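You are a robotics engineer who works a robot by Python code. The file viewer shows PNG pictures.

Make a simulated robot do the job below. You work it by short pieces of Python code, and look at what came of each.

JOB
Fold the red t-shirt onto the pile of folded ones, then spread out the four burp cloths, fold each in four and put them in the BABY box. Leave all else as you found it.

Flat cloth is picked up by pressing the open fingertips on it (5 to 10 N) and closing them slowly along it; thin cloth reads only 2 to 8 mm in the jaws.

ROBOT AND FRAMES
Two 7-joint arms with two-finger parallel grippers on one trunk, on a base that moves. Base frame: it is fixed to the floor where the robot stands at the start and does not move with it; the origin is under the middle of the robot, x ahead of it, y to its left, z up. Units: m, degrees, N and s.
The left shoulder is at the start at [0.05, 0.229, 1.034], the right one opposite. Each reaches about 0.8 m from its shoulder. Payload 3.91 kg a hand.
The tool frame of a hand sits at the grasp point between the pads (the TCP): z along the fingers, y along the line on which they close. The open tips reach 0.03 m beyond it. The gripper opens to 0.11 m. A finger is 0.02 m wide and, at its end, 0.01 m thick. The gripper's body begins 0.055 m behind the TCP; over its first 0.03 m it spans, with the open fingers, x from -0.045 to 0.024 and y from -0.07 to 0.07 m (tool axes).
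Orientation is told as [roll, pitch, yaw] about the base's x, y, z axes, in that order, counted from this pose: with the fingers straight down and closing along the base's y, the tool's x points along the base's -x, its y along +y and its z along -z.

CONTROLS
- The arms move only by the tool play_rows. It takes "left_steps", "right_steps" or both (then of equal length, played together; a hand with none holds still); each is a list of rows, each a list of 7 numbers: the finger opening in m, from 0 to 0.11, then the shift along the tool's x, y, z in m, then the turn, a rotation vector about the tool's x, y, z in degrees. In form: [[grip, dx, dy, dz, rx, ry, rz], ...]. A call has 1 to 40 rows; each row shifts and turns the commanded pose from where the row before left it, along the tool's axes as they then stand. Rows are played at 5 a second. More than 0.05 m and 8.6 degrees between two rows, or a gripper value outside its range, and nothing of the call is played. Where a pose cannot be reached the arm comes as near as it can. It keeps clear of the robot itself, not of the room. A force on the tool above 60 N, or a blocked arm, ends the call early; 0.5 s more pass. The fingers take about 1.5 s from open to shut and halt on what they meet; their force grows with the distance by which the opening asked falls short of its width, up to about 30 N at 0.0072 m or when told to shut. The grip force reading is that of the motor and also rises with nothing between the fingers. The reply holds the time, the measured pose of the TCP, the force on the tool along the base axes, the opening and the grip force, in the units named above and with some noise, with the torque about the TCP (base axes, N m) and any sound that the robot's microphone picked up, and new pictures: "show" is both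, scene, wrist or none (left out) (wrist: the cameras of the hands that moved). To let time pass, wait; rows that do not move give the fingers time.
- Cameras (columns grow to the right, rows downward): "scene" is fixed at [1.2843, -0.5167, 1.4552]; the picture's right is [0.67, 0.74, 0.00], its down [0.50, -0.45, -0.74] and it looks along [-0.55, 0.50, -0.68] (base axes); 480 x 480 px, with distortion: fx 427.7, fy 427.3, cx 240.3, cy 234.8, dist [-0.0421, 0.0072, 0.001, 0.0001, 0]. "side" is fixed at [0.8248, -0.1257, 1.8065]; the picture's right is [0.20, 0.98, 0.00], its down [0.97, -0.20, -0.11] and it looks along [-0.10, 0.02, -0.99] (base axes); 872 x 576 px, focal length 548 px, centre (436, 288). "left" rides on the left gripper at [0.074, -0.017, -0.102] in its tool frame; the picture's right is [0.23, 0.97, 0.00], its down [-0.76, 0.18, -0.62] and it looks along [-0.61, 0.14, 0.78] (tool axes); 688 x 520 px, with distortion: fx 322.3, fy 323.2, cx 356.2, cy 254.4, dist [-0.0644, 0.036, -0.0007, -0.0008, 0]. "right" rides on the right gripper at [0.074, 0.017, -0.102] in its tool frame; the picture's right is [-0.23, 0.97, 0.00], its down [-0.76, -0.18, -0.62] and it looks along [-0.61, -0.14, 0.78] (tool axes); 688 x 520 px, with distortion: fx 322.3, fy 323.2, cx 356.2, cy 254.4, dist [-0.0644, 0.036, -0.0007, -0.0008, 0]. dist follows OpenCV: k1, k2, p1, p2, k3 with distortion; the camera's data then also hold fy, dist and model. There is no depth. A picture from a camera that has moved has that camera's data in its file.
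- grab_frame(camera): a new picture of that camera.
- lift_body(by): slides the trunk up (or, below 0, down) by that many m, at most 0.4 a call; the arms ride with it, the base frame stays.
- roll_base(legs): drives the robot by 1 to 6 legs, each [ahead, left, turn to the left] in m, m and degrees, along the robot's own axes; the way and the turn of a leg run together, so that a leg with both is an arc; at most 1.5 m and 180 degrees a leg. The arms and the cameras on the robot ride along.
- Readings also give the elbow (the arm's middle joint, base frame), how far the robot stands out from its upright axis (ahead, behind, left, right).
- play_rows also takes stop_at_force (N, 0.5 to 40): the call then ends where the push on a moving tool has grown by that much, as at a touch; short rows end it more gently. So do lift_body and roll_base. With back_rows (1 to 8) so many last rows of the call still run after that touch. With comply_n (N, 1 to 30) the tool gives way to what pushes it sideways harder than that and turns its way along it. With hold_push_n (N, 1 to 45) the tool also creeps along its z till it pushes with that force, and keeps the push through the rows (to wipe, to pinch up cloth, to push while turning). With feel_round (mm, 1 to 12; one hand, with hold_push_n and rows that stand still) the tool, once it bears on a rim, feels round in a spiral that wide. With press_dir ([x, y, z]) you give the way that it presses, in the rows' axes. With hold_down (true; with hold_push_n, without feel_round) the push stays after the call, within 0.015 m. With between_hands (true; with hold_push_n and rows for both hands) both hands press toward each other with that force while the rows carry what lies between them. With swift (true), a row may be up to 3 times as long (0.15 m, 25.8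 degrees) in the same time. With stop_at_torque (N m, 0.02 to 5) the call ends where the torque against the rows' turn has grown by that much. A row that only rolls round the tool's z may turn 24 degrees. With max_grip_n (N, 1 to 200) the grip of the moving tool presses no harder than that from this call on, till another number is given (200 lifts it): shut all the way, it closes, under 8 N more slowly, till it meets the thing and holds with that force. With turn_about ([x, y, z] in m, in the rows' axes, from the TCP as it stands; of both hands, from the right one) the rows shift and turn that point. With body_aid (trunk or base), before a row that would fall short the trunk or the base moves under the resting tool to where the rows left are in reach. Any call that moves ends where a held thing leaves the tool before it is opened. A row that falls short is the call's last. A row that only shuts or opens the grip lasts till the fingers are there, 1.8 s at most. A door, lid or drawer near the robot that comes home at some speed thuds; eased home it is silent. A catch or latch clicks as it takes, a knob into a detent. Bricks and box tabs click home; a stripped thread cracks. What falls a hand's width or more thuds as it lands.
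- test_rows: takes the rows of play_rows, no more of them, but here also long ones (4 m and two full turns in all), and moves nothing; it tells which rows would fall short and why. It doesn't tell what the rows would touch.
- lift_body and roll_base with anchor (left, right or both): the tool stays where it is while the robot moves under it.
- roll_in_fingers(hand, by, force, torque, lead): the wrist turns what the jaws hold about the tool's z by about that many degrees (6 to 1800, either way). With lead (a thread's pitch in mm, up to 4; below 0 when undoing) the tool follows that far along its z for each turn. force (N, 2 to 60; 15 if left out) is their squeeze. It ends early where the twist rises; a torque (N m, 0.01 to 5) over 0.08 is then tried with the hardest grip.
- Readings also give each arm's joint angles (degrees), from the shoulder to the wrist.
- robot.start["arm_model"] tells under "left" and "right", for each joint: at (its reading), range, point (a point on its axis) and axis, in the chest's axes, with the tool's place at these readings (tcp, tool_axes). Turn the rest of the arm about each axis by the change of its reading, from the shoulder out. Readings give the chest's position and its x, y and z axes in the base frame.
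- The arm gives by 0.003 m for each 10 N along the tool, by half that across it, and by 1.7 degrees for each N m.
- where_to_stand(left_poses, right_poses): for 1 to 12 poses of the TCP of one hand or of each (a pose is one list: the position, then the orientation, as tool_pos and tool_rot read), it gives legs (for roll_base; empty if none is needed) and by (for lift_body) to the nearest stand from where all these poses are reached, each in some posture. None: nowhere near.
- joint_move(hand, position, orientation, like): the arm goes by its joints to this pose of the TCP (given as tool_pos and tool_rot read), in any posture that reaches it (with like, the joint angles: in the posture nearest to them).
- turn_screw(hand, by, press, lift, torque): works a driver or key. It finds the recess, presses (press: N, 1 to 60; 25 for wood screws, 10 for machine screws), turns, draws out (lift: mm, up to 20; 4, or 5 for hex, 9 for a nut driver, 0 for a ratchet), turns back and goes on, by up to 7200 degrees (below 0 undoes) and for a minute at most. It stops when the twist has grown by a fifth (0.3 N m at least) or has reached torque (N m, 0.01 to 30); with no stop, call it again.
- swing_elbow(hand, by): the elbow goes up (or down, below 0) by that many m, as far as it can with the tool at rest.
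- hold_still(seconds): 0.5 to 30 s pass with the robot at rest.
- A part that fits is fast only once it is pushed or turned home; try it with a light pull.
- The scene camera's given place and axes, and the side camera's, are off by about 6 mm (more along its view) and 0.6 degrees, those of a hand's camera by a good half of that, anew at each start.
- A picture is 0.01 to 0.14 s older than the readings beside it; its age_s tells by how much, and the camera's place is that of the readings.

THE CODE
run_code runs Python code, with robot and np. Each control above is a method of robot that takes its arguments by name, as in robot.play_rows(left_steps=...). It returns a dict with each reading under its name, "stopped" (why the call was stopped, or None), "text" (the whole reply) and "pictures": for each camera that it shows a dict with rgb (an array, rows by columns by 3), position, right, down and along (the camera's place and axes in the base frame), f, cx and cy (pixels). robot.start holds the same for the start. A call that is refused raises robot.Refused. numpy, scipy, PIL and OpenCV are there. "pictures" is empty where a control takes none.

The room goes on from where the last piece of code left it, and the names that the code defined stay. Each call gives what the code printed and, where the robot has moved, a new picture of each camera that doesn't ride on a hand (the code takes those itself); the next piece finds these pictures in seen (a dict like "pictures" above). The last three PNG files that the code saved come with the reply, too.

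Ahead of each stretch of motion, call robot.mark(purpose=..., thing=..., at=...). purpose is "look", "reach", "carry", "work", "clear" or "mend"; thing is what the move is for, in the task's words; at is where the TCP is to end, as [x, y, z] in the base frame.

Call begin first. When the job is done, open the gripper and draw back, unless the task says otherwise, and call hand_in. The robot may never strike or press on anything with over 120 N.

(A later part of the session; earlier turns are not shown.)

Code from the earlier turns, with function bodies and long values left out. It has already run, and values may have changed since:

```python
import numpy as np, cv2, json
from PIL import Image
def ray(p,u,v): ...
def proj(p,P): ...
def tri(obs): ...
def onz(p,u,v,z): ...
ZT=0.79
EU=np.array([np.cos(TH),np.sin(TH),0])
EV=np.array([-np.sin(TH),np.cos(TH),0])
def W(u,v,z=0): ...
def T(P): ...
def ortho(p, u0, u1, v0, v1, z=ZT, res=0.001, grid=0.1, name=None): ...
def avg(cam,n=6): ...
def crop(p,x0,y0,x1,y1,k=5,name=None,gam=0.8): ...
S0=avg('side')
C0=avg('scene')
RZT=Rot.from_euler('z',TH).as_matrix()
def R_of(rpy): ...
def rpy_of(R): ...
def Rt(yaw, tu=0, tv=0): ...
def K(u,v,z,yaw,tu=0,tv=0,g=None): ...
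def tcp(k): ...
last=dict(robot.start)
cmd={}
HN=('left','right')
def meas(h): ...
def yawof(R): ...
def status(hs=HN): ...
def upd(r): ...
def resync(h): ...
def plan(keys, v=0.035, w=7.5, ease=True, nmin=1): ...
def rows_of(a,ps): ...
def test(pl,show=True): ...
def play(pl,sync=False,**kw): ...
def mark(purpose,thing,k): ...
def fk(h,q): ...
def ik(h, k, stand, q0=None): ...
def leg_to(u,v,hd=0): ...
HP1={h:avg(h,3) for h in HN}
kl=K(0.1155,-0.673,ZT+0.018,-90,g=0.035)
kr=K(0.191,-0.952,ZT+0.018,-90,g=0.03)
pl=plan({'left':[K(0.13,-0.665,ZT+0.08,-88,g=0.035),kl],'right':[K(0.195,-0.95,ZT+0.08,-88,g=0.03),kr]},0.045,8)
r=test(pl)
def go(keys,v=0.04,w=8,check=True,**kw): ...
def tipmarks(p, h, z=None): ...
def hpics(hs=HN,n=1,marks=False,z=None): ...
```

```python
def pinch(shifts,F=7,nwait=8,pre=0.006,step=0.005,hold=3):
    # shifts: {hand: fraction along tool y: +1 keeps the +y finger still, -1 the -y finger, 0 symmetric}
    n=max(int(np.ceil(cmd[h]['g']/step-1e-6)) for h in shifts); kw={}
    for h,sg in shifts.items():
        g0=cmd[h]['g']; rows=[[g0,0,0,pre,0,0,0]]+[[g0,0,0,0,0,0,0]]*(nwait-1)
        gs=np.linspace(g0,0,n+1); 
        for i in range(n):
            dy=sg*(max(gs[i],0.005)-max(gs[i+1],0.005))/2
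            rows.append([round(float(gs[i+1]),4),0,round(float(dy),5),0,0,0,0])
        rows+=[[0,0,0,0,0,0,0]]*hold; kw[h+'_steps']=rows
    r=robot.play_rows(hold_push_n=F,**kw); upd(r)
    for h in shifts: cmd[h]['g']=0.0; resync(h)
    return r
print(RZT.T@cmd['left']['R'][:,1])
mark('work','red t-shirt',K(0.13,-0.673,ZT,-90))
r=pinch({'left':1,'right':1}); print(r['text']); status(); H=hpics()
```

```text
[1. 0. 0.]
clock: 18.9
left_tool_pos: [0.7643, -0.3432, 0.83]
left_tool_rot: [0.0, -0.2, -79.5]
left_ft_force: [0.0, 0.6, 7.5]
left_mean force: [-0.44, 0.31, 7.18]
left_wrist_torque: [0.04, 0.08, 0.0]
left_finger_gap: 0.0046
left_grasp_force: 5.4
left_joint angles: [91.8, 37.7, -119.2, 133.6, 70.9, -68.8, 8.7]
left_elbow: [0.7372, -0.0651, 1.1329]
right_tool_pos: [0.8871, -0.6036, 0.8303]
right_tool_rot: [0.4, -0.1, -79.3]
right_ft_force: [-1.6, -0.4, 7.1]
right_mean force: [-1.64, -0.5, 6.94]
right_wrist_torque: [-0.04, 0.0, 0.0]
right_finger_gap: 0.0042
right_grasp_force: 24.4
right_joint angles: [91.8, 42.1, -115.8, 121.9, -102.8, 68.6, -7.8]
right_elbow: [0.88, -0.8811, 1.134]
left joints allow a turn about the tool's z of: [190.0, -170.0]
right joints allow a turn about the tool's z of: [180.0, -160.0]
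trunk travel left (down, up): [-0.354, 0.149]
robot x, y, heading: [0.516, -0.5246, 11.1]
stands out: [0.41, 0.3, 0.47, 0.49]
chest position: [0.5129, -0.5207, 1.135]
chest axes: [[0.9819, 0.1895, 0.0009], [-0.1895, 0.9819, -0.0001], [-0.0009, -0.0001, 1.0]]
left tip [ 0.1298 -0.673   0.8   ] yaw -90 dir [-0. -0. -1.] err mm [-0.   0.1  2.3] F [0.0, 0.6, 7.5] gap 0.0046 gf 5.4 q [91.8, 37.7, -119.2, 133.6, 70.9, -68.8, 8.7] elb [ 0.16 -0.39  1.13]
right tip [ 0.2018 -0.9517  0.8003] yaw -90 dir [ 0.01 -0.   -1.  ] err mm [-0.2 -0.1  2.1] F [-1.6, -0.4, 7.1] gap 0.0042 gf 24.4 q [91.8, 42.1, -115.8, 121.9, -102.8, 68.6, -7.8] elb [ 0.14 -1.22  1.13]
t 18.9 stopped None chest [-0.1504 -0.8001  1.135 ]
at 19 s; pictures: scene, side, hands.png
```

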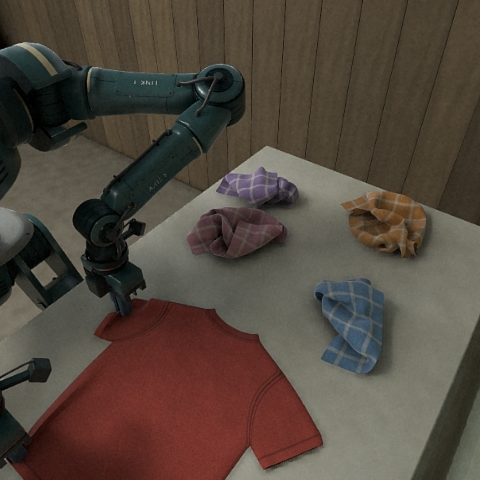

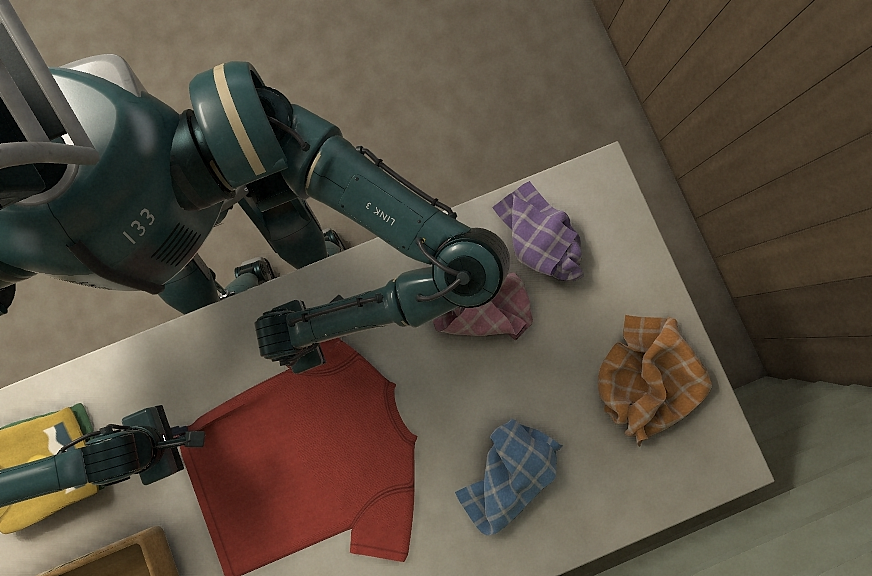

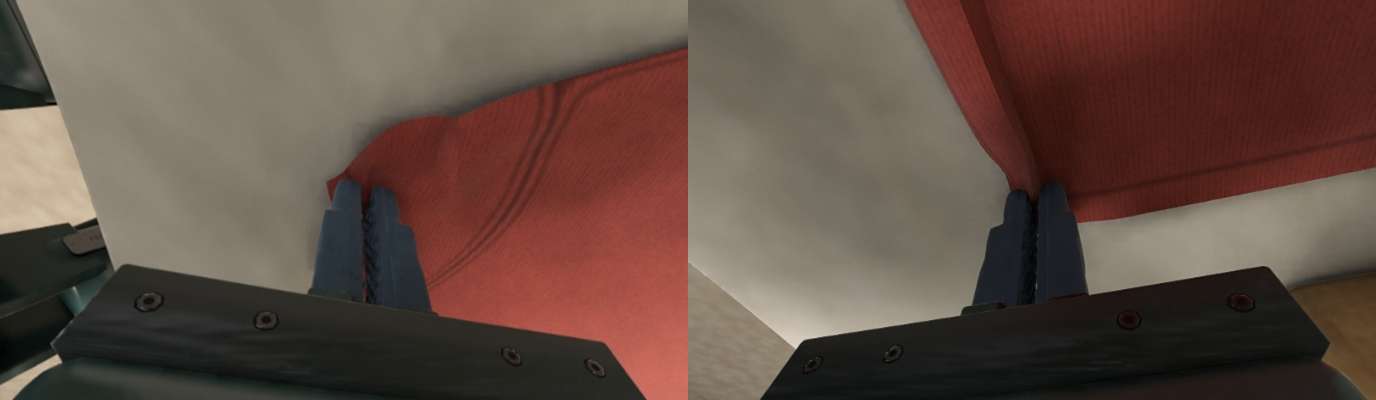

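```python
ZT=0.796
L=[K(0.140,-0.673,0.822,-90),K(0.175,-0.673,0.856,-90),K(0.24,-0.673,0.876,-90,-5),K(0.305,-0.673,0.853,-90,-17),K(0.338,-0.673,0.818,-90,-25)]
Rr=[K(0.204,-0.952,0.814,-90),K(0.216,-0.952,0.828,-90),K(0.24,-0.952,0.837,-90,-5),K(0.263,-0.952,0.830,-90,-17),K(0.277,-0.952,0.817,-90,-25)]
mark('work','red t-shirt',L[-1])
go({'left':L,'right':Rr},v=0.022,w=5); status(); H=hpics()
```

```text
left tip [ 0.3383 -0.6733  0.8185] yaw -90 dir [-0.42  0.   -0.91] err mm [ 0.3 -0.2  0.5] F [1.3, 1.4, 0.4] gap 0.0042 gf 4.6 q [86.2, 16.1, -108.0, 57.4, 113.4, -91.5, -51.9] elb [ 0.2  -0.5   1.11]
right tip [ 0.2773 -0.9524  0.8158] yaw -90 dir [-0.42 -0.   -0.91] err mm [ 0.4 -0.3 -1.2] F [-0.3, 0.3, 1.2] gap 0.0038 gf 23.8 q [87.3, 29.0, -108.1, 80.7, -69.8, 86.8, -41.9] elb [ 0.18 -1.16  1.11]
t 22.2 stopped None chest [-0.1501 -0.8002  1.1346]
at 22 s; pictures: scene, side, hands.png
```

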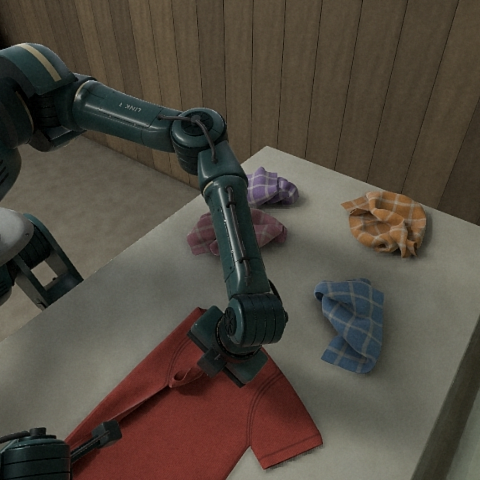

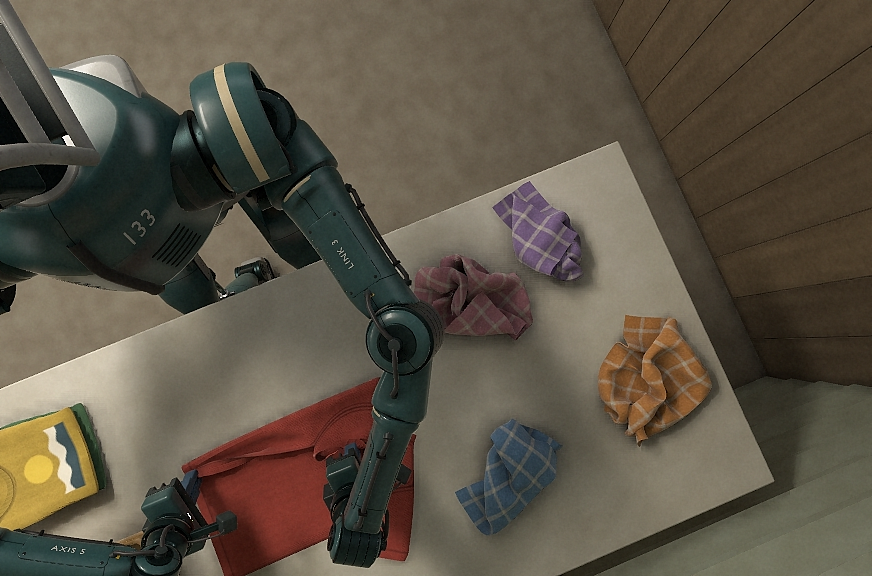

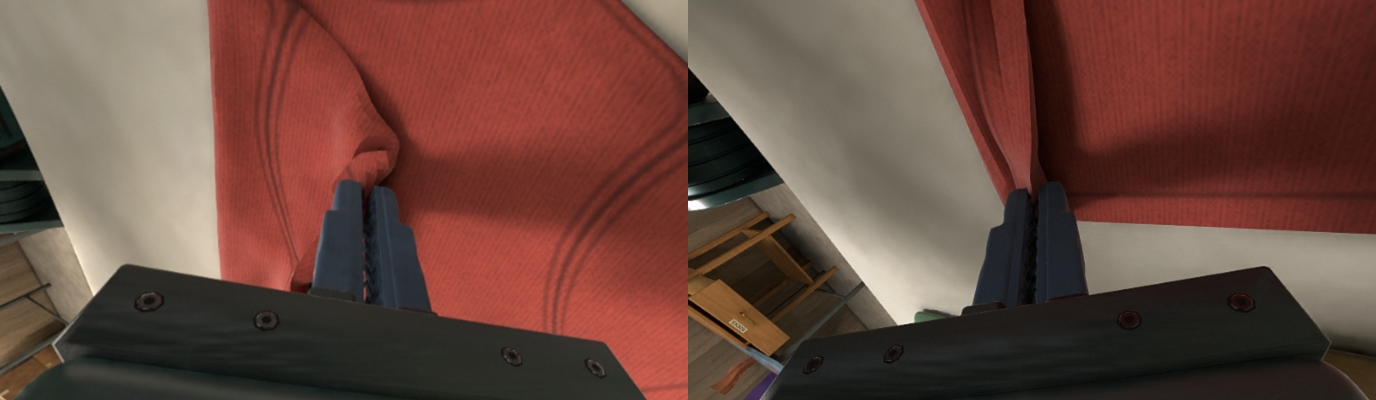

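```python
def fixside(p):
    p=dict(p); p['position']=np.array(p['position'])-0.004*EU+0.003*EV+np.array([0,0,0.006]); return p
def top(u0=0.0,u1=0.65,v0=-1.1,v1=-0.45,z=None,res=0.0007,name='top.png',n=3):
    global S
    S=fixside(avg('side',n)); return ortho(S,u0,u1,v0,v1,z=ZT+0.002 if z is None else z,res=res,grid=0.05,name=name)
top(0.1,0.6,-1.05,-0.5,res=0.0005);
C=avg('scene',3); crop(C,30,280,340,480,4,'b.png');
```

```text
at 22 s; pictures: top.png, b.png
```

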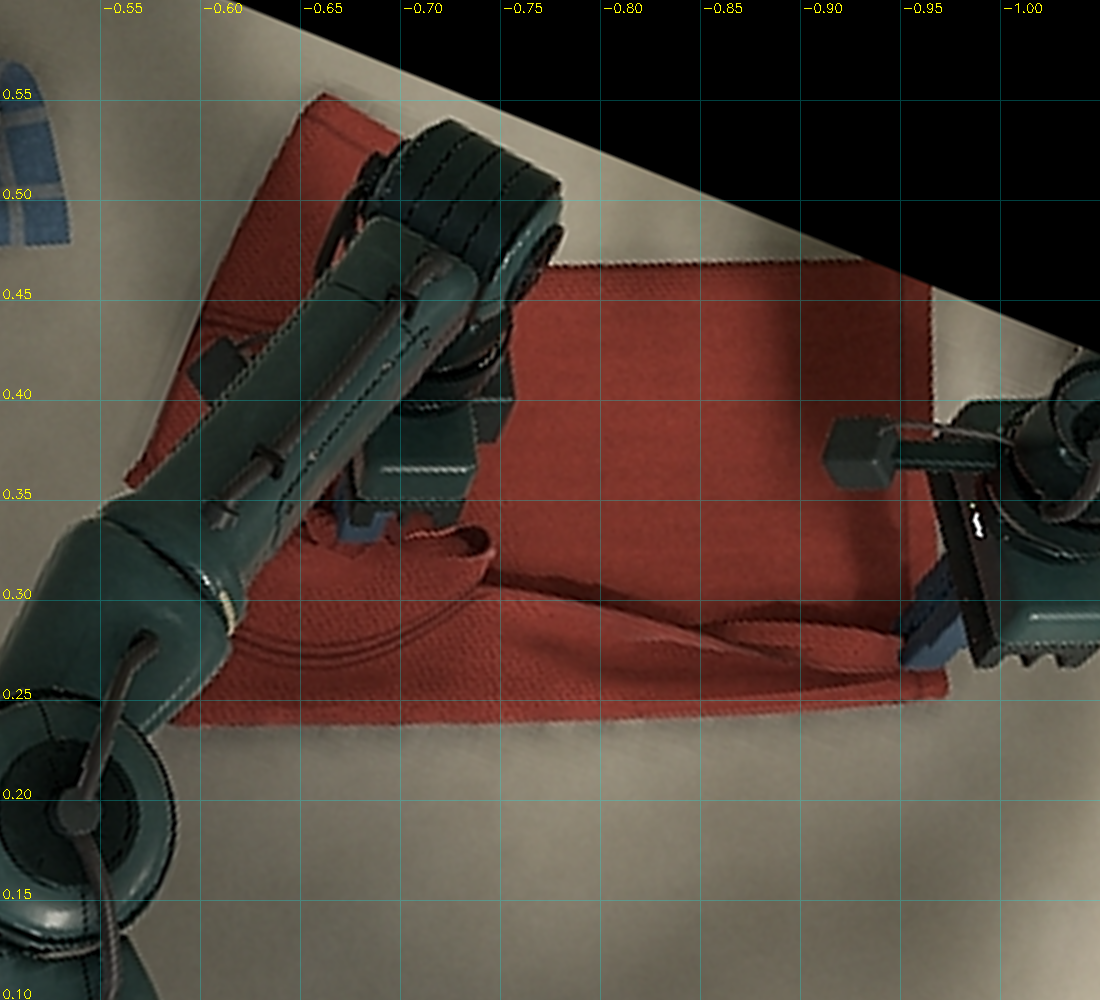

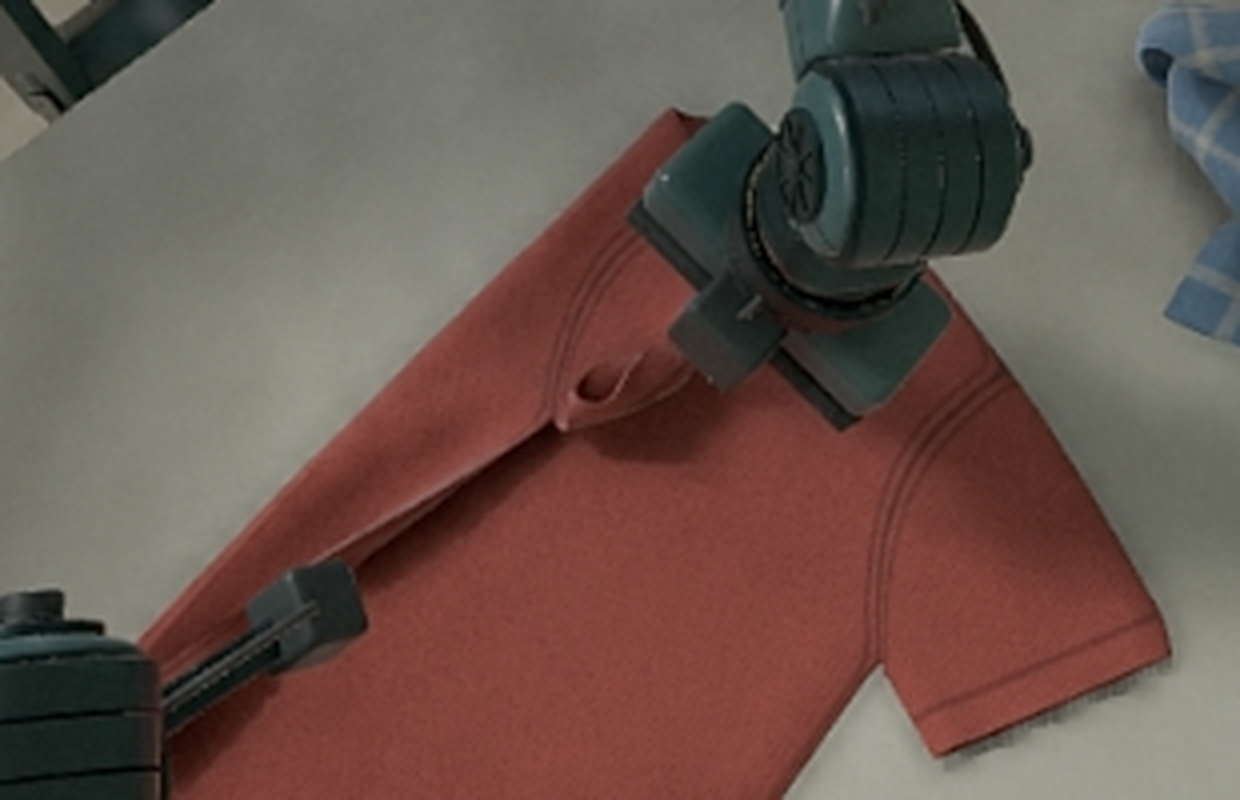

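```python
L=[K(0.346,-0.673,0.816,-90,-22,g=0.02),K(0.358,-0.673,0.818,-90,-17,g=0.04),K(0.395,-0.673,0.826,-90,-5,g=0.04),K(0.44,-0.671,0.86,-90,3,g=0.035)]
Rr=[K(0.284,-0.952,0.816,-90,-22,g=0.02),K(0.296,-0.952,0.818,-90,-17,g=0.04),K(0.33,-0.952,0.826,-90,-5,g=0.04),K(0.385,-0.951,0.86,-90,0,g=0.03)]
mark('clear','red t-shirt',L[-1])
pl=plan({'left':L[:2],'right':Rr[:2]},v=0.006,w=3,ease=False)
sv={h:cmd[h] for h in HN}
for h in HN: cmd[h]=pl[h][-1]
p2=plan({'left':L[2:],'right':Rr[2:]},v=0.022,w=6)
cmd.update(sv); pl={h:pl[h]+p2[h] for h in HN}; test(pl)
play(pl); status(); H=hpics(); top(0.1,0.6,-1.05,-0.5,res=0.0006);
```

```text
TEST every row is in reach
left tip [ 0.4406 -0.6713  0.8608] yaw -90 dir [ 0.05 -0.   -1.  ] err mm [ 0.6 -0.2  0.8] F [0.0, -0.4, -0.2] gap 0.0369 gf 0.0 q [93.8, 18.7, -108.6, 63.0, 99.4, -73.9, -47.4] elb [ 0.2  -0.49  1.15]
right tip [ 0.3863 -0.9509  0.8595] yaw -90 dir [-0. -0. -1.] err mm [ 1.3  0.4 -0.5] F [0.3, -0.5, 0.1] gap 0.0308 gf 0.0 q [94.9, 28.4, -107.9, 79.2, -82.6, 75.6, -40.7] elb [ 0.18 -1.16  1.15]
t 24.7 stopped None chest [-0.1499 -0.8003  1.1338]
at 25 s; pictures: scene, side, hands.png, top.png
```

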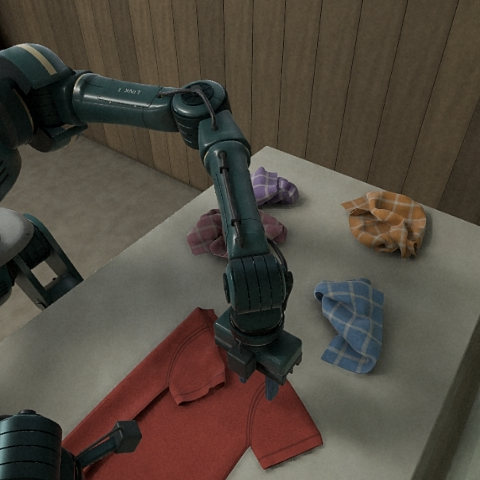

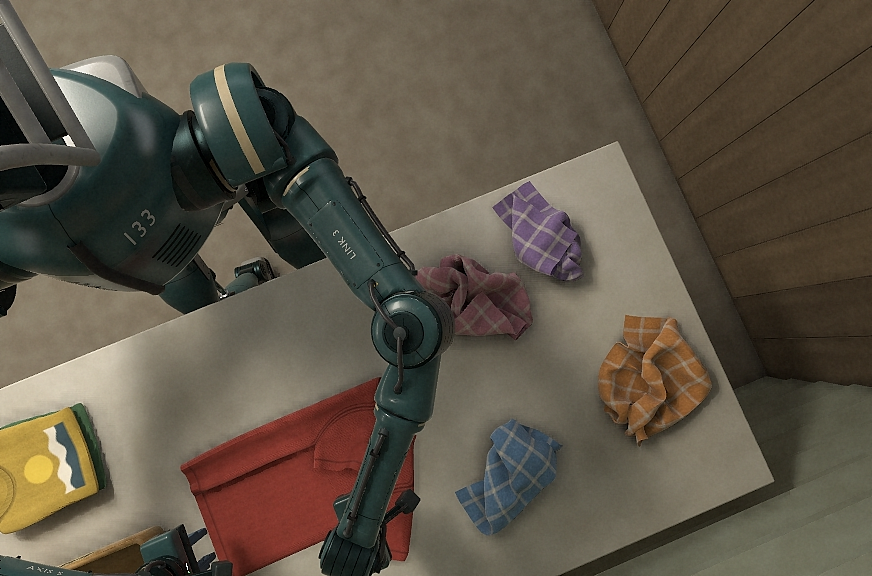

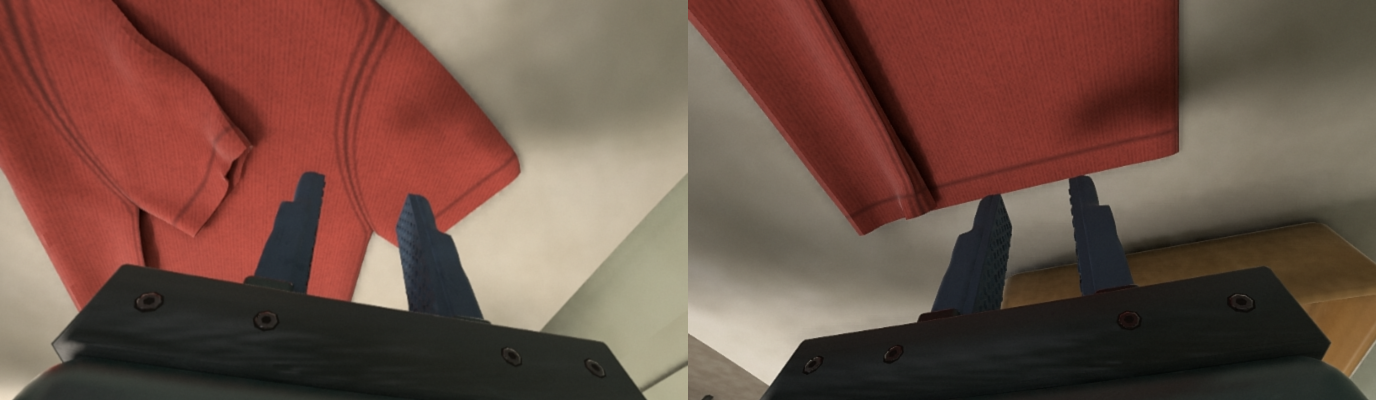

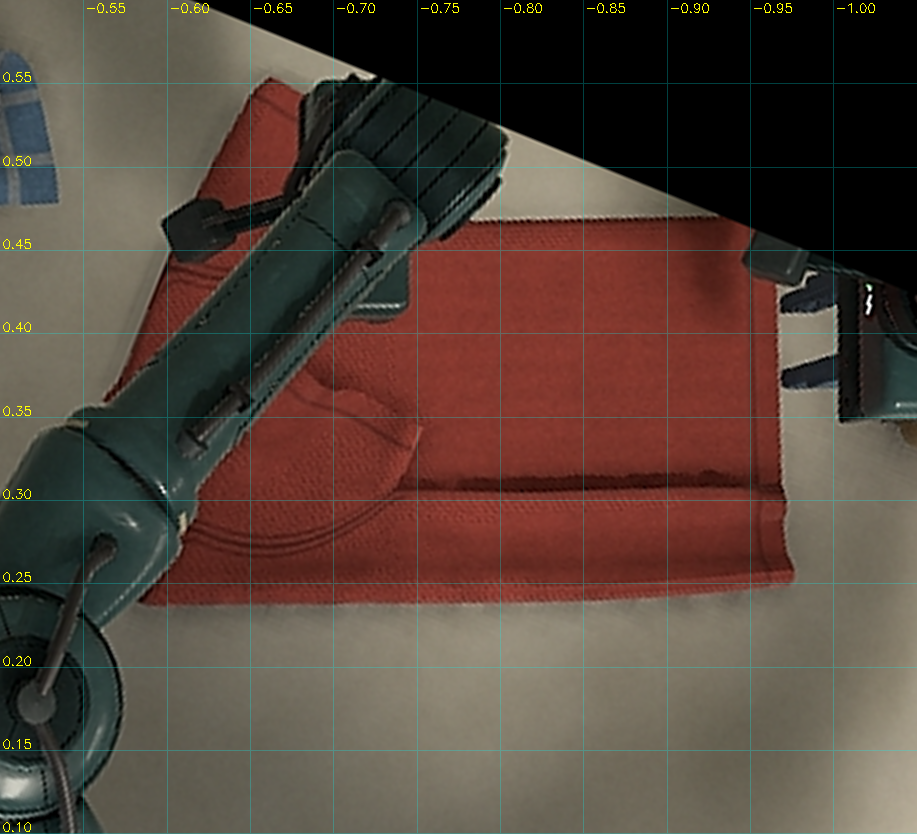

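```python
def hp(h,x,y,z=None): return T(onz(H[h],x,y,ZT+0.003 if z is None else z))
print('sleeve tip',hp('left',520,162),'cuff low',hp('left',400,248),'pit',hp('left',372,232),'near sleeve tip',hp('left',252,146,ZT+.012))
print('hem',hp('right',490,152),hp('right',173,234,ZT+.012))
for u in (0.495,0.505,0.515):
    test(plan({'left':[K(u,-0.668,ZT+0.003,-90,g=0.035)]}))
for st in [(-0.12,-0.87,1.134),(-0.125,-0.85,1.134)]:
  print(st)
  for h,k in [('left',K(0.515,-0.668,ZT,-90)),('right',K(0.447,-0.95,ZT,-90))]:
    q,ep,er,el=ik(h,k,st); print(h,np.round(T(k['tip']),2),np.round(q),round(ep,1),round(er,1),np.round(el,2))
for st in [(-0.15,-1.05,1.134),(-0.15,-1.12,1.134)]:
  print(st)
  for h,k in [('left',K(0.16,-1.28,ZT+.04,0,0,0)),('left',K(0.16,-1.28,ZT+.04,0,0,25)),('left',K(0.16,-0.95,ZT+.04,0,0,-10)),('right',K(0.16,-1.28,ZT+.03,0,0,20))]:
    q,ep,er,el=ik(h,k,st); print(h,np.round(T(k['tip']),2),np.round(q),round(ep,1),round(er,1),np.round(el,2))
```

```text
sleeve tip [ 0.5494 -0.6533  0.799 ] cuff low [ 0.4934 -0.7367  0.799 ] pit [ 0.4683 -0.7263  0.799 ] near sleeve tip [ 0.3826 -0.6752  0.808 ]
hem [ 0.4662 -0.9655  0.799 ] [ 0.2475 -0.972   0.808 ]
TEST left hand would fall short: row 4 (row 4: the arm is stretched; short by 0.003 m and 0.0 degrees; the last pose is in reach with the trunk moved by -0.05 m; with body_aid the robot looks for a place from which the rows are in reach)
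TEST left hand would fall short: row 4 (row 4: joint 4 at its end (1 is at the shoulder); short by 0.013 m and 1.0 degrees; no clear posture reaches the last pose from here; it does with the base 0.1 m ahead and 0.0 to the left; it does with the tool turned by [6.0, -29.0, 0.0] degrees about the base axes; with body_aid the robot looks for a place from which the rows are in reach)
TEST left hand would fall short: row 3, 4 (row 3: the arm is stretched; short by 0.011 m and 0.0 degrees; no clear posture reaches the last pose from here; it does with the base 0.1 m ahead and 0.0 to the left; it does with the tool turned by [6.0, -29.0, 0.0] degrees about the base axes; with body_aid the robot looks for a place from which the rows are in reach)
(-0.12, -0.87, 1.134)
left [ 0.52 -0.67  0.8 ] [  83.   12. -107.   32.  102.  -75.  -71.] 0.0 0.0 [ 0.23 -0.59  1.09]
right [ 0.45 -0.95  0.8 ] [  86.   12. -108.   59.  -83.   72.  -43.] 0.0 0.0 [ 0.24 -1.14  1.11]
(-0.125, -0.85, 1.134)
left [ 0.52 -0.67  0.8 ] [  82.    8. -106.   26.  103.  -76.  -72.] 0.0 0.0 [ 0.23 -0.6   1.09]
right [ 0.45 -0.95  0.8 ] [  86.   14. -108.   59.  -83.   72.  -46.] 0.0 0.0 [ 0.23 -1.14  1.11]
(-0.15, -1.05, 1.134)
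left [ 0.16 -1.28  0.84] [ 73. -21. -90.  75.  73. -87.  95.] 13.0 4.8 [ 0.17 -0.95  1.05]
left [ 0.16 -1.28  0.84] [ 73. -21. -90.  74.  74. -96.  95.] 56.0 20.6 [ 0.17 -0.95  1.05]
left [ 0.16 -0.95  0.84] [  83.   45. -101.  131.   76.  -71.   88.] 0.0 0.0 [ 0.13 -0.62  1.1 ]
right [ 0.16 -1.28  0.83] [  91.   78. -114.  131.  -92.   57. -130.] 0.0 0.0 [-0.02 -1.58  1.13]
(-0.15, -1.12, 1.134)
left [ 0.16 -1.28  0.84] [  98.  -17. -111.   86.  100.  -68.  100.] 0.0 0.0 [ 0.19 -1.    1.17]
left [ 0.16 -1.28  0.84] [  71.  -21.  -90.   74.   73. -108.   95.] 24.7 8.7 [ 0.17 -1.02  1.04]
left [ 0.16 -0.95  0.84] [  88.   60. -107.  134.   79.  -68.   76.] 0.0 0.0 [ 0.07 -0.63  1.12]
right [ 0.16 -1.28  0.83] [  92.   64. -116.  133.  -99.   53. -112.] 0.0 0.0 [ 0.05 -1.62  1.13]
at 25 s; pictures: scene, side
```

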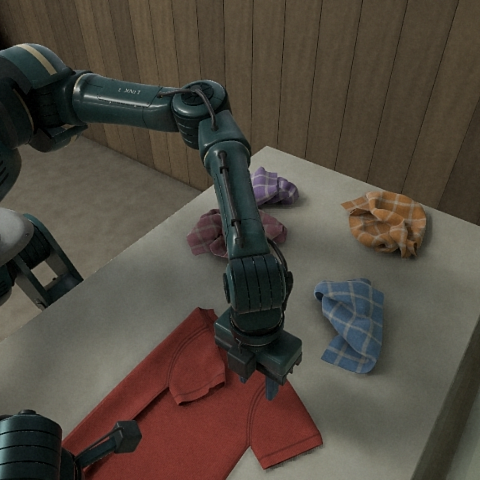

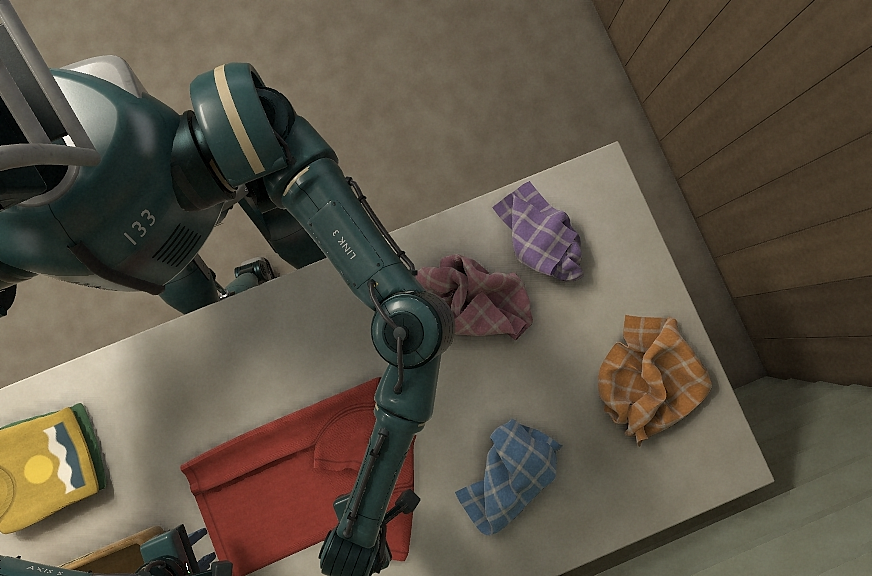

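```python
def roll(legs,**kw):
    r=robot.roll_base(legs=legs,**kw); upd(r)
    for h in HN: cmd[h]=meas(h)
    return r
kl=K(0.512,-0.664,ZT+0.014,-90,g=0.035); kr=K(0.4435,-0.951,ZT+0.014,-90,g=0.03)
mark('reach','red t-shirt',kl)
roll([[0.03,-0.02,0]])
go({'left':[K(0.505,-0.668,ZT+0.04,-90,g=0.035),kl],'right':[K(0.44,-0.954,ZT+0.04,-90,g=0.03),kr]},v=0.03)
status(); H=hpics(marks=True,z=ZT+0.003)
```

```text
left tip [ 0.5115 -0.6637  0.8098] yaw -90 dir [-0. -0. -1.] err mm [-0.6  0.2 -0.2] F [0.1, -0.1, -0.1] gap 0.0369 gf 0.1 q [84.4, 8.9, -105.9, 33.8, 101.1, -76.1, -65.9] elb [ 0.24 -0.56  1.1 ]
right tip [ 0.4433 -0.9503  0.8101] yaw -90 dir [-0. -0. -1.] err mm [-0.3  0.6  0.1] F [-0.1, 0.2, 0.0] gap 0.0308 gf 0.0 q [88.4, 20.6, -108.2, 66.4, -83.6, 72.3, -45.0] elb [ 0.23 -1.14  1.12]
t 27.1 stopped None chest [-0.1195 -0.8202  1.1337]
at 27 s; pictures: scene, side, hands.png
```

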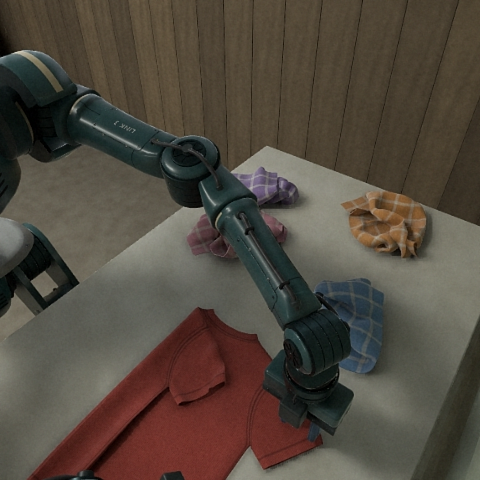

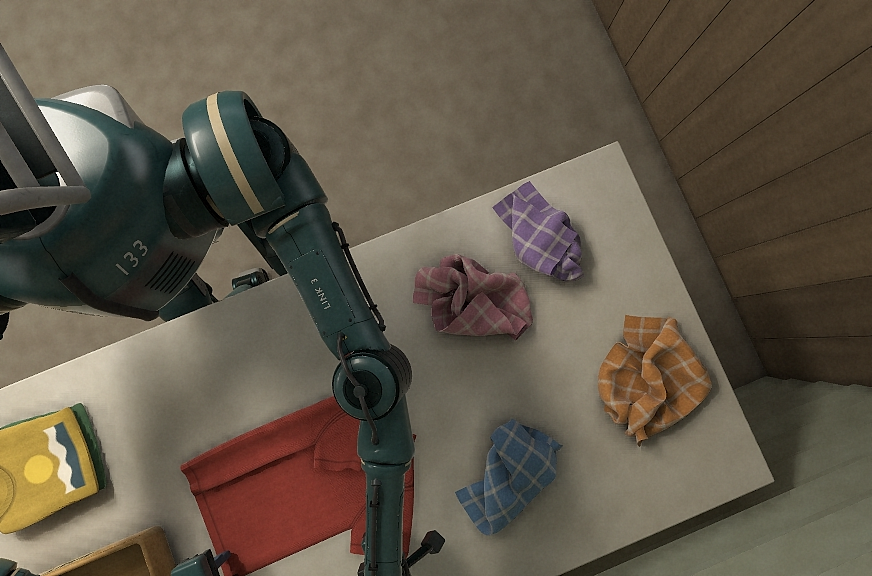

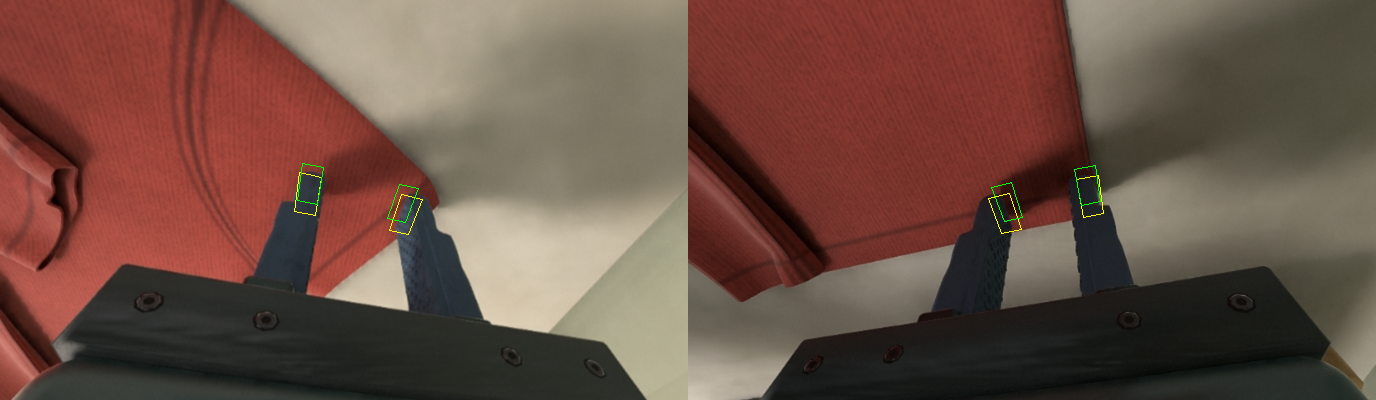

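```python
def pinch(shifts,F=7,nwait=5,pre=0.006,step=0.006,hold=2):
    n=max(int(np.ceil(cmd[h]['g']/step-1e-6)) for h in shifts); kw={}
    for h,sg in shifts.items():
        g0=cmd[h]['g']; gs=np.linspace(g0,0,n+1)
        dys=[sg*(max(gs[i],0.005)-max(gs[i+1],0.005))/2 for i in range(n)]+[0]
        rows=[[g0,0,0,pre,0,0,0]]+[[g0,0,0,0,0,0,0]]*(nwait-1)
        for i in range(n+1): rows.append([round(float(gs[i]),4),0,round(float(dys[i]),5),0,0,0,0])
        rows+=[[0,0,0,0,0,0,0]]*hold; kw[h+'_steps']=rows
    r=robot.play_rows(hold_push_n=F,**kw); upd(r)
    for h in shifts: cmd[h]['g']=0.0; resync(h)
    return r
mark('work','red t-shirt',K(0.497,-0.664,ZT,-90))
pinch({'left':-1,'right':-1}); status(); H=hpics()
Image.open('hands.png').save('a.png')
assert min(last['left_finger_gap'],last['right_finger_gap'])>0.002
L=[K(0.489,-0.664,0.822,-90),K(0.457,-0.665,0.854,-90),K(0.398,-0.666,0.872,-90,5),K(0.335,-0.667,0.853,-90,18),K(0.299,-0.667,0.825,-90,28)]
Rr=[K(0.430,-0.951,0.813,-90),K(0.421,-0.951,0.825,-90),K(0.404,-0.951,0.832,-90,5),K(0.387,-0.951,0.827,-90,18),K(0.376,-0.951,0.816,-90,28)]
mark('work','red t-shirt',L[-1])
go({'left':L,'right':Rr},v=0.022,w=5); status(); H=hpics(); top(0.1,0.6,-1.05,-0.5,res=0.0006);
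```

```text
left tip [ 0.4977 -0.6641  0.7981] yaw -90 dir [ 0. -0. -1.] err mm [ 0.2 -0.2  1.9] F [1.2, -1.1, 6.5] gap 0.0053 gf 4.8 q [83.9, 12.5, -105.8, 41.7, 99.1, -74.1, -61.3] elb [ 0.23 -0.54  1.1 ]
right tip [ 0.4317 -0.9503  0.8003] yaw -90 dir [ 0.  0. -1.] err mm [0.1 0.1 2.3] F [0.6, 0.8, 7.6] gap 0.0049 gf 7.9 q [87.8, 22.0, -108.7, 69.8, -85.0, 70.8, -42.8] elb [ 0.23 -1.15  1.12]
t 34.9 stopped None chest [-0.1209 -0.8201  1.1339]
left tip [ 0.2984 -0.6674  0.8231] yaw -90 dir [ 0.47 -0.   -0.88] err mm [-0.5 -0.5 -1.9] F [-0.6, -2.2, -0.1] gap 0.0049 gf 3.7 q [92.9, 43.0, -118.9, 128.9, 44.2, -69.7, 9.5] elb [ 0.17 -0.39  1.14]
right tip [ 0.3753 -0.951   0.8139] yaw -90 dir [ 0.47  0.   -0.88] err mm [-0.7 -0.2 -2.1] F [0.4, -0.4, -0.9] gap 0.0046 gf 7.2 q [93.0, 35.0, -117.7, 111.5, -128.9, 62.3, 1.8] elb [ 0.2  -1.21  1.14]
t 38.1 stopped None chest [-0.1198 -0.82    1.1329]
at 39 s; pictures: scene, side, a.png, hands.png, top.png
```

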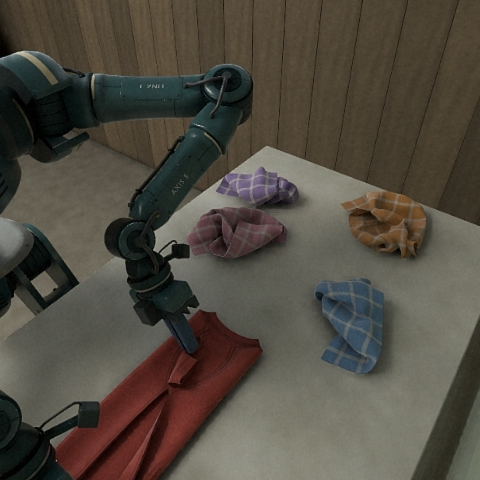

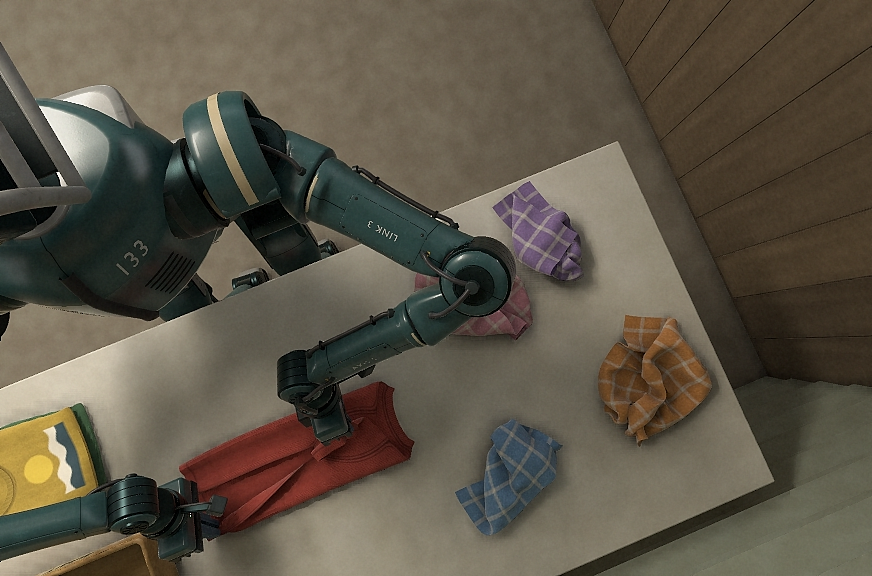

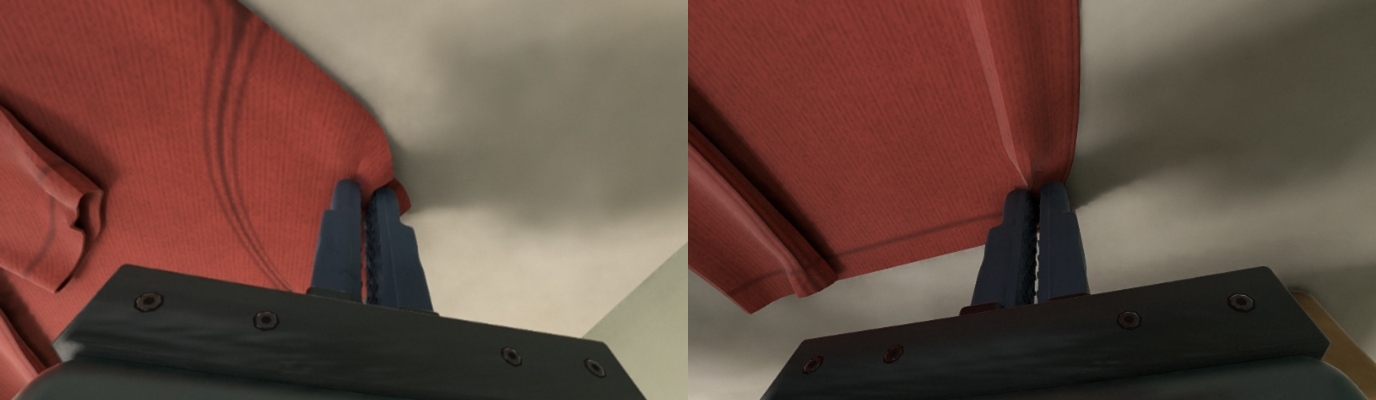

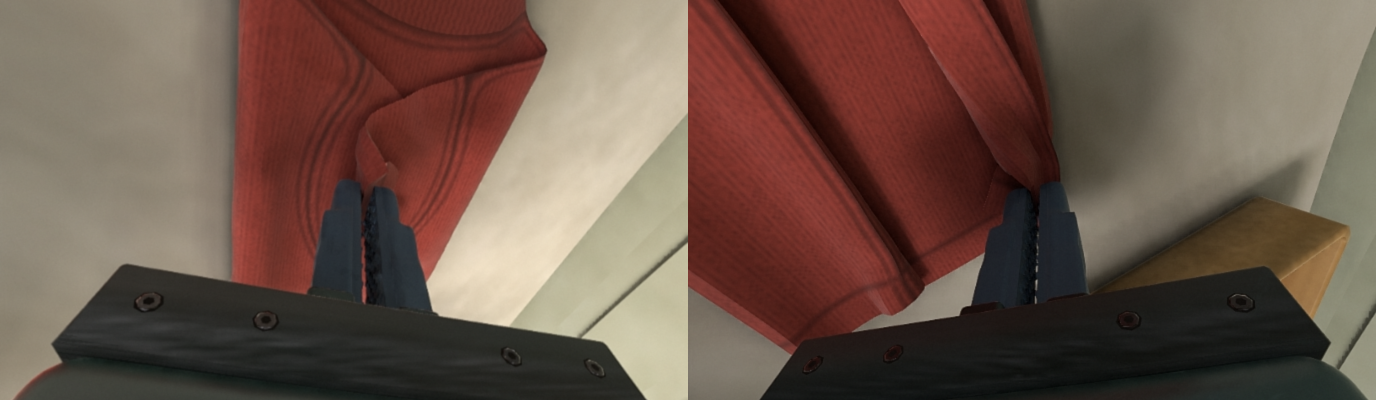

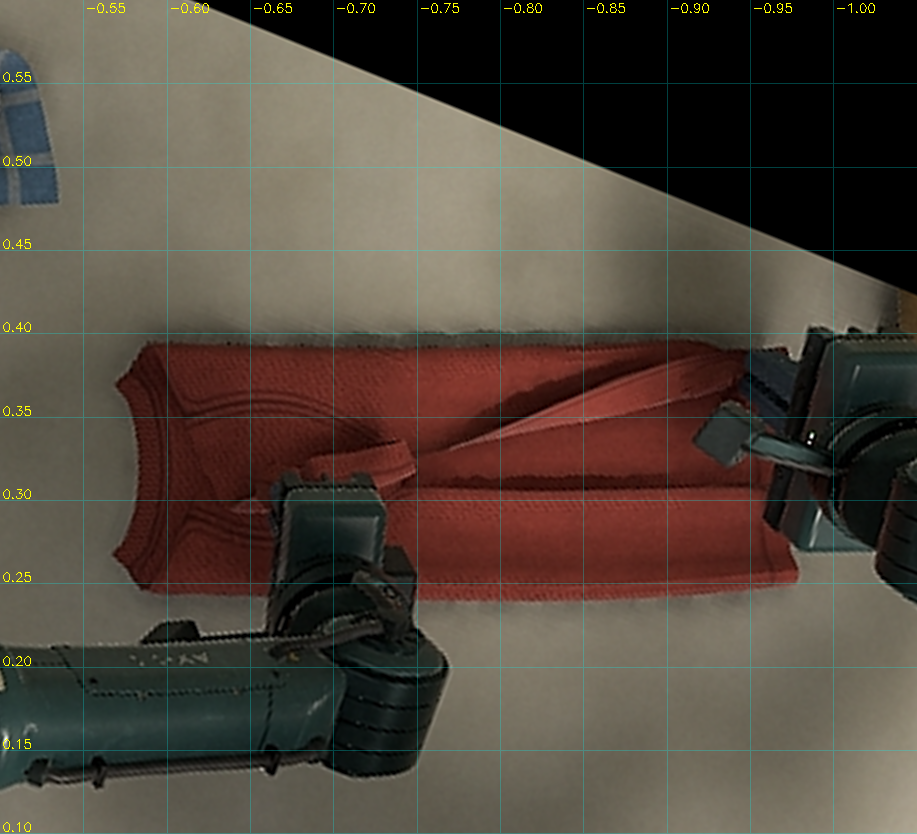

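```python
def chain(*segs):
    # segs: (keys, v, w, ease) played as one call
    sv=dict(cmd); out=None
    for keys,v,w,e in segs:
        p=plan(keys,v,w,ease=e)
        for h in p: cmd[h]=p[h][-1]
        out=p if out is None else {h:out[h]+p[h] for h in p}
    cmd.update(sv); return out
def run(pl,**kw):
    t=test(pl,False)['text']
    if 'every row is in reach' not in t: print('TEST',t); raise RuntimeError('unreachable')
    return play(pl,**kw)
L=[K(0.291,-0.667,0.823,-90,25,g=0.02),K(0.279,-0.667,0.824,-90,20,g=0.04),K(0.245,-0.667,0.832,-90,10,g=0.04),K(0.24,-0.64,0.885,-65,3,g=0.045)]
Rr=[K(0.368,-0.951,0.815,-90,25,g=0.02),K(0.356,-0.951,0.818,-90,20,g=0.04),K(0.322,-0.951,0.826,-90,10,g=0.04),K(0.305,-0.95,0.885,-70,3,g=0.045)]
mark('clear','red t-shirt',L[-1])
run(chain(({'left':L[:2],'right':Rr[:2]},0.006,3,False),({'left':L[2:],'right':Rr[2:]},0.022,6,True)))
status(); H=hpics(); top(0.1,0.6,-1.05,-0.5,res=0.0006);
```

```text
left tip [ 0.2401 -0.6401  0.883 ] yaw -65 dir [ 0.05 -0.   -1.  ] err mm [ 0.2 -0.1 -2. ] F [0.2, -0.5, -0.1] gap 0.0433 gf 0.1 q [101.6, 51.1, -109.9, 127.8, 86.2, -76.0, 11.0] elb [ 0.14 -0.36  1.17]
right tip [ 0.3043 -0.9503  0.8836] yaw -70 dir [ 0.05  0.   -1.  ] err mm [-0.6 -0.4 -1.4] F [0.0, -0.1, -0.5] gap 0.0433 gf 0.0 q [102.5, 36.8, -110.9, 111.3, -88.0, 73.2, -37.3] elb [ 0.19 -1.22  1.18]
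t 41.4 stopped None chest [-0.1197 -0.8199  1.1348]
at 41 s; pictures: scene, side, hands.png, top.png
```

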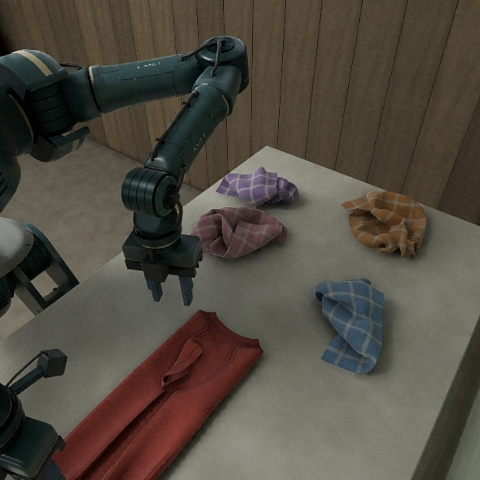

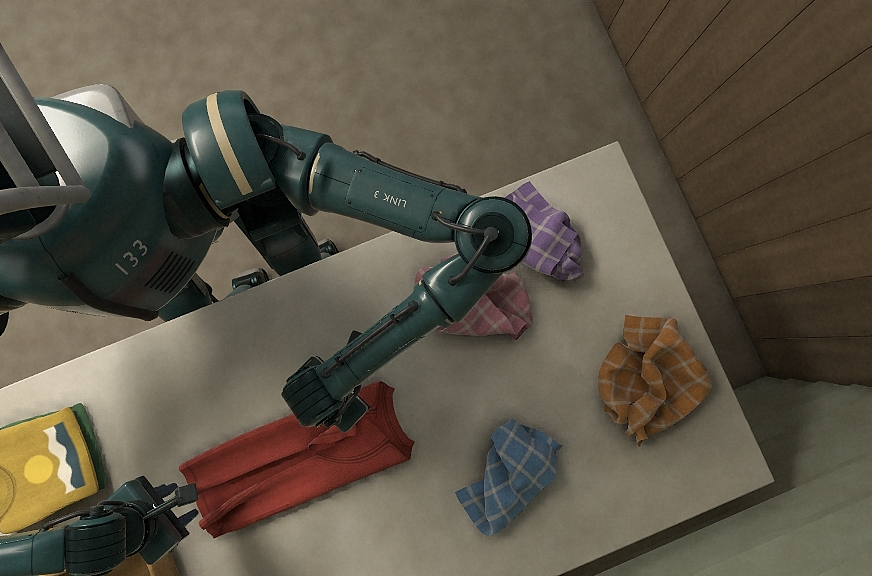

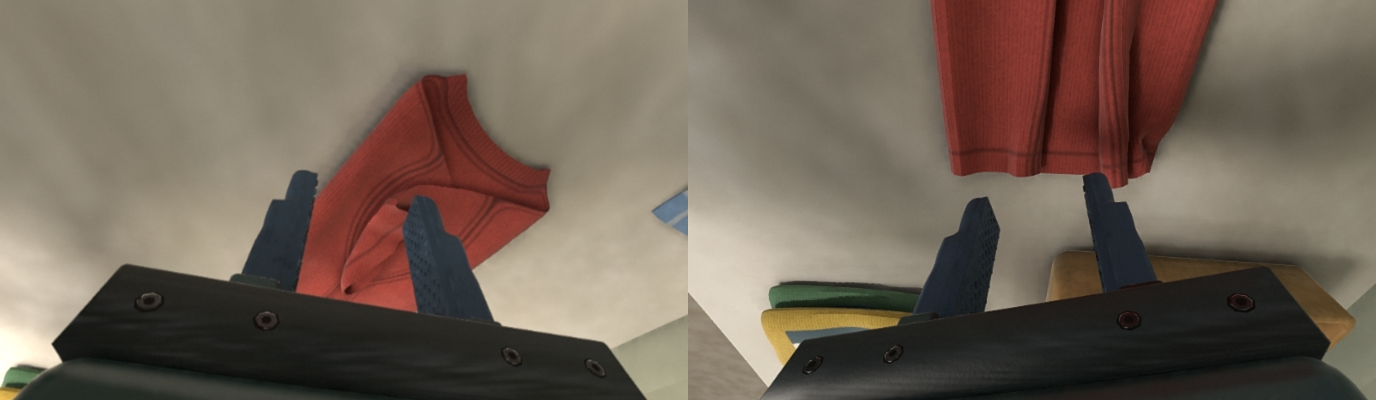

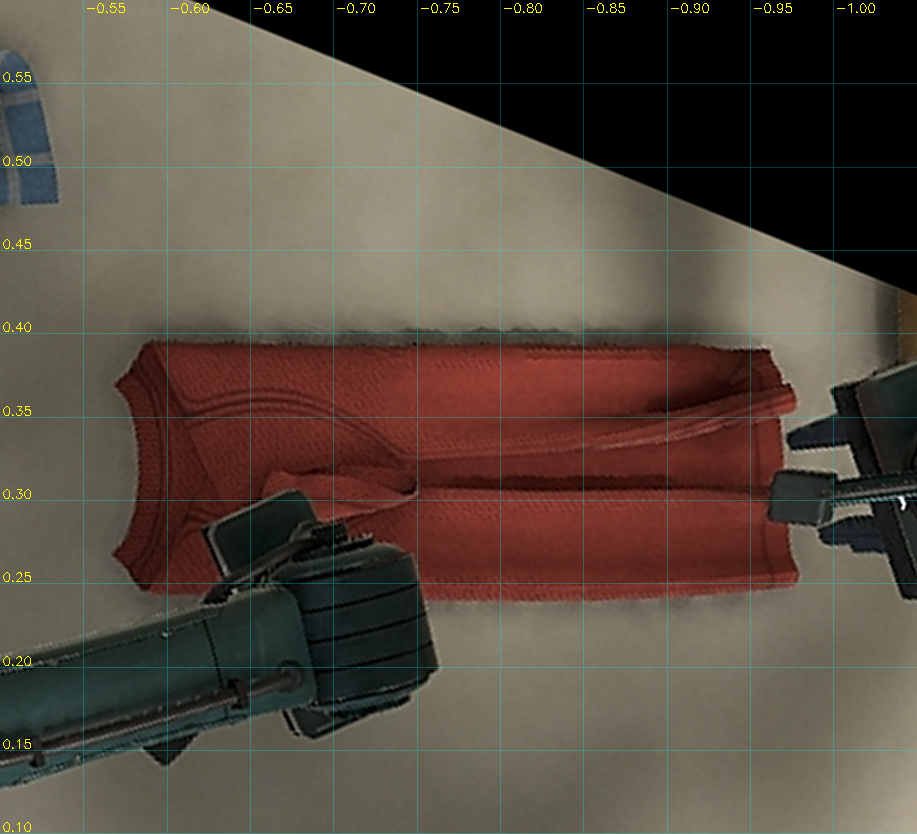

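```python
C=avg('scene',4); crop(C,40,300,280,480,6,'b.png');
H=hpics(n=3); a=crop(H['left'],290,50,570,320,3); b=crop(H['right'],240,0,540,270,3); Image.fromarray(np.hstack([a,b])).save('a.png')
print(tri([(C,165,388),(H['left'],344,291)]),T(tri([(C,165,388),(H['left'],344,291)])[0]))
print(T(tri([(S,205,528),(H['right'],433,186)])[0]),T(tri([(S,180,466),(H['right'],263,175)])[0]))
print('pile',T(tri([(HP1['right'],185,128),(H['right'],235,318)])[0]),T(tri([(S0,69,408),(H['right'],75,311)])[0]),T(tri([(S0,81,404),(H['right'],83,287)])[0]))
```

```text
(array([ 0.9567, -0.3809,  0.8179]), [np.float64(0.00023551205944168766), np.float64(0.00023551205944178318)]) [ 0.3118 -0.746   0.8179]
[ 0.3703 -0.9753  0.7929] [ 0.2503 -0.9633  0.8267]
pile [ 0.2277 -1.091   0.8433] [ 0.0867 -1.1054  0.8283] [ 0.0854 -1.0959  0.8093]
at 41 s; pictures: b.png, hands.png, a.png
```

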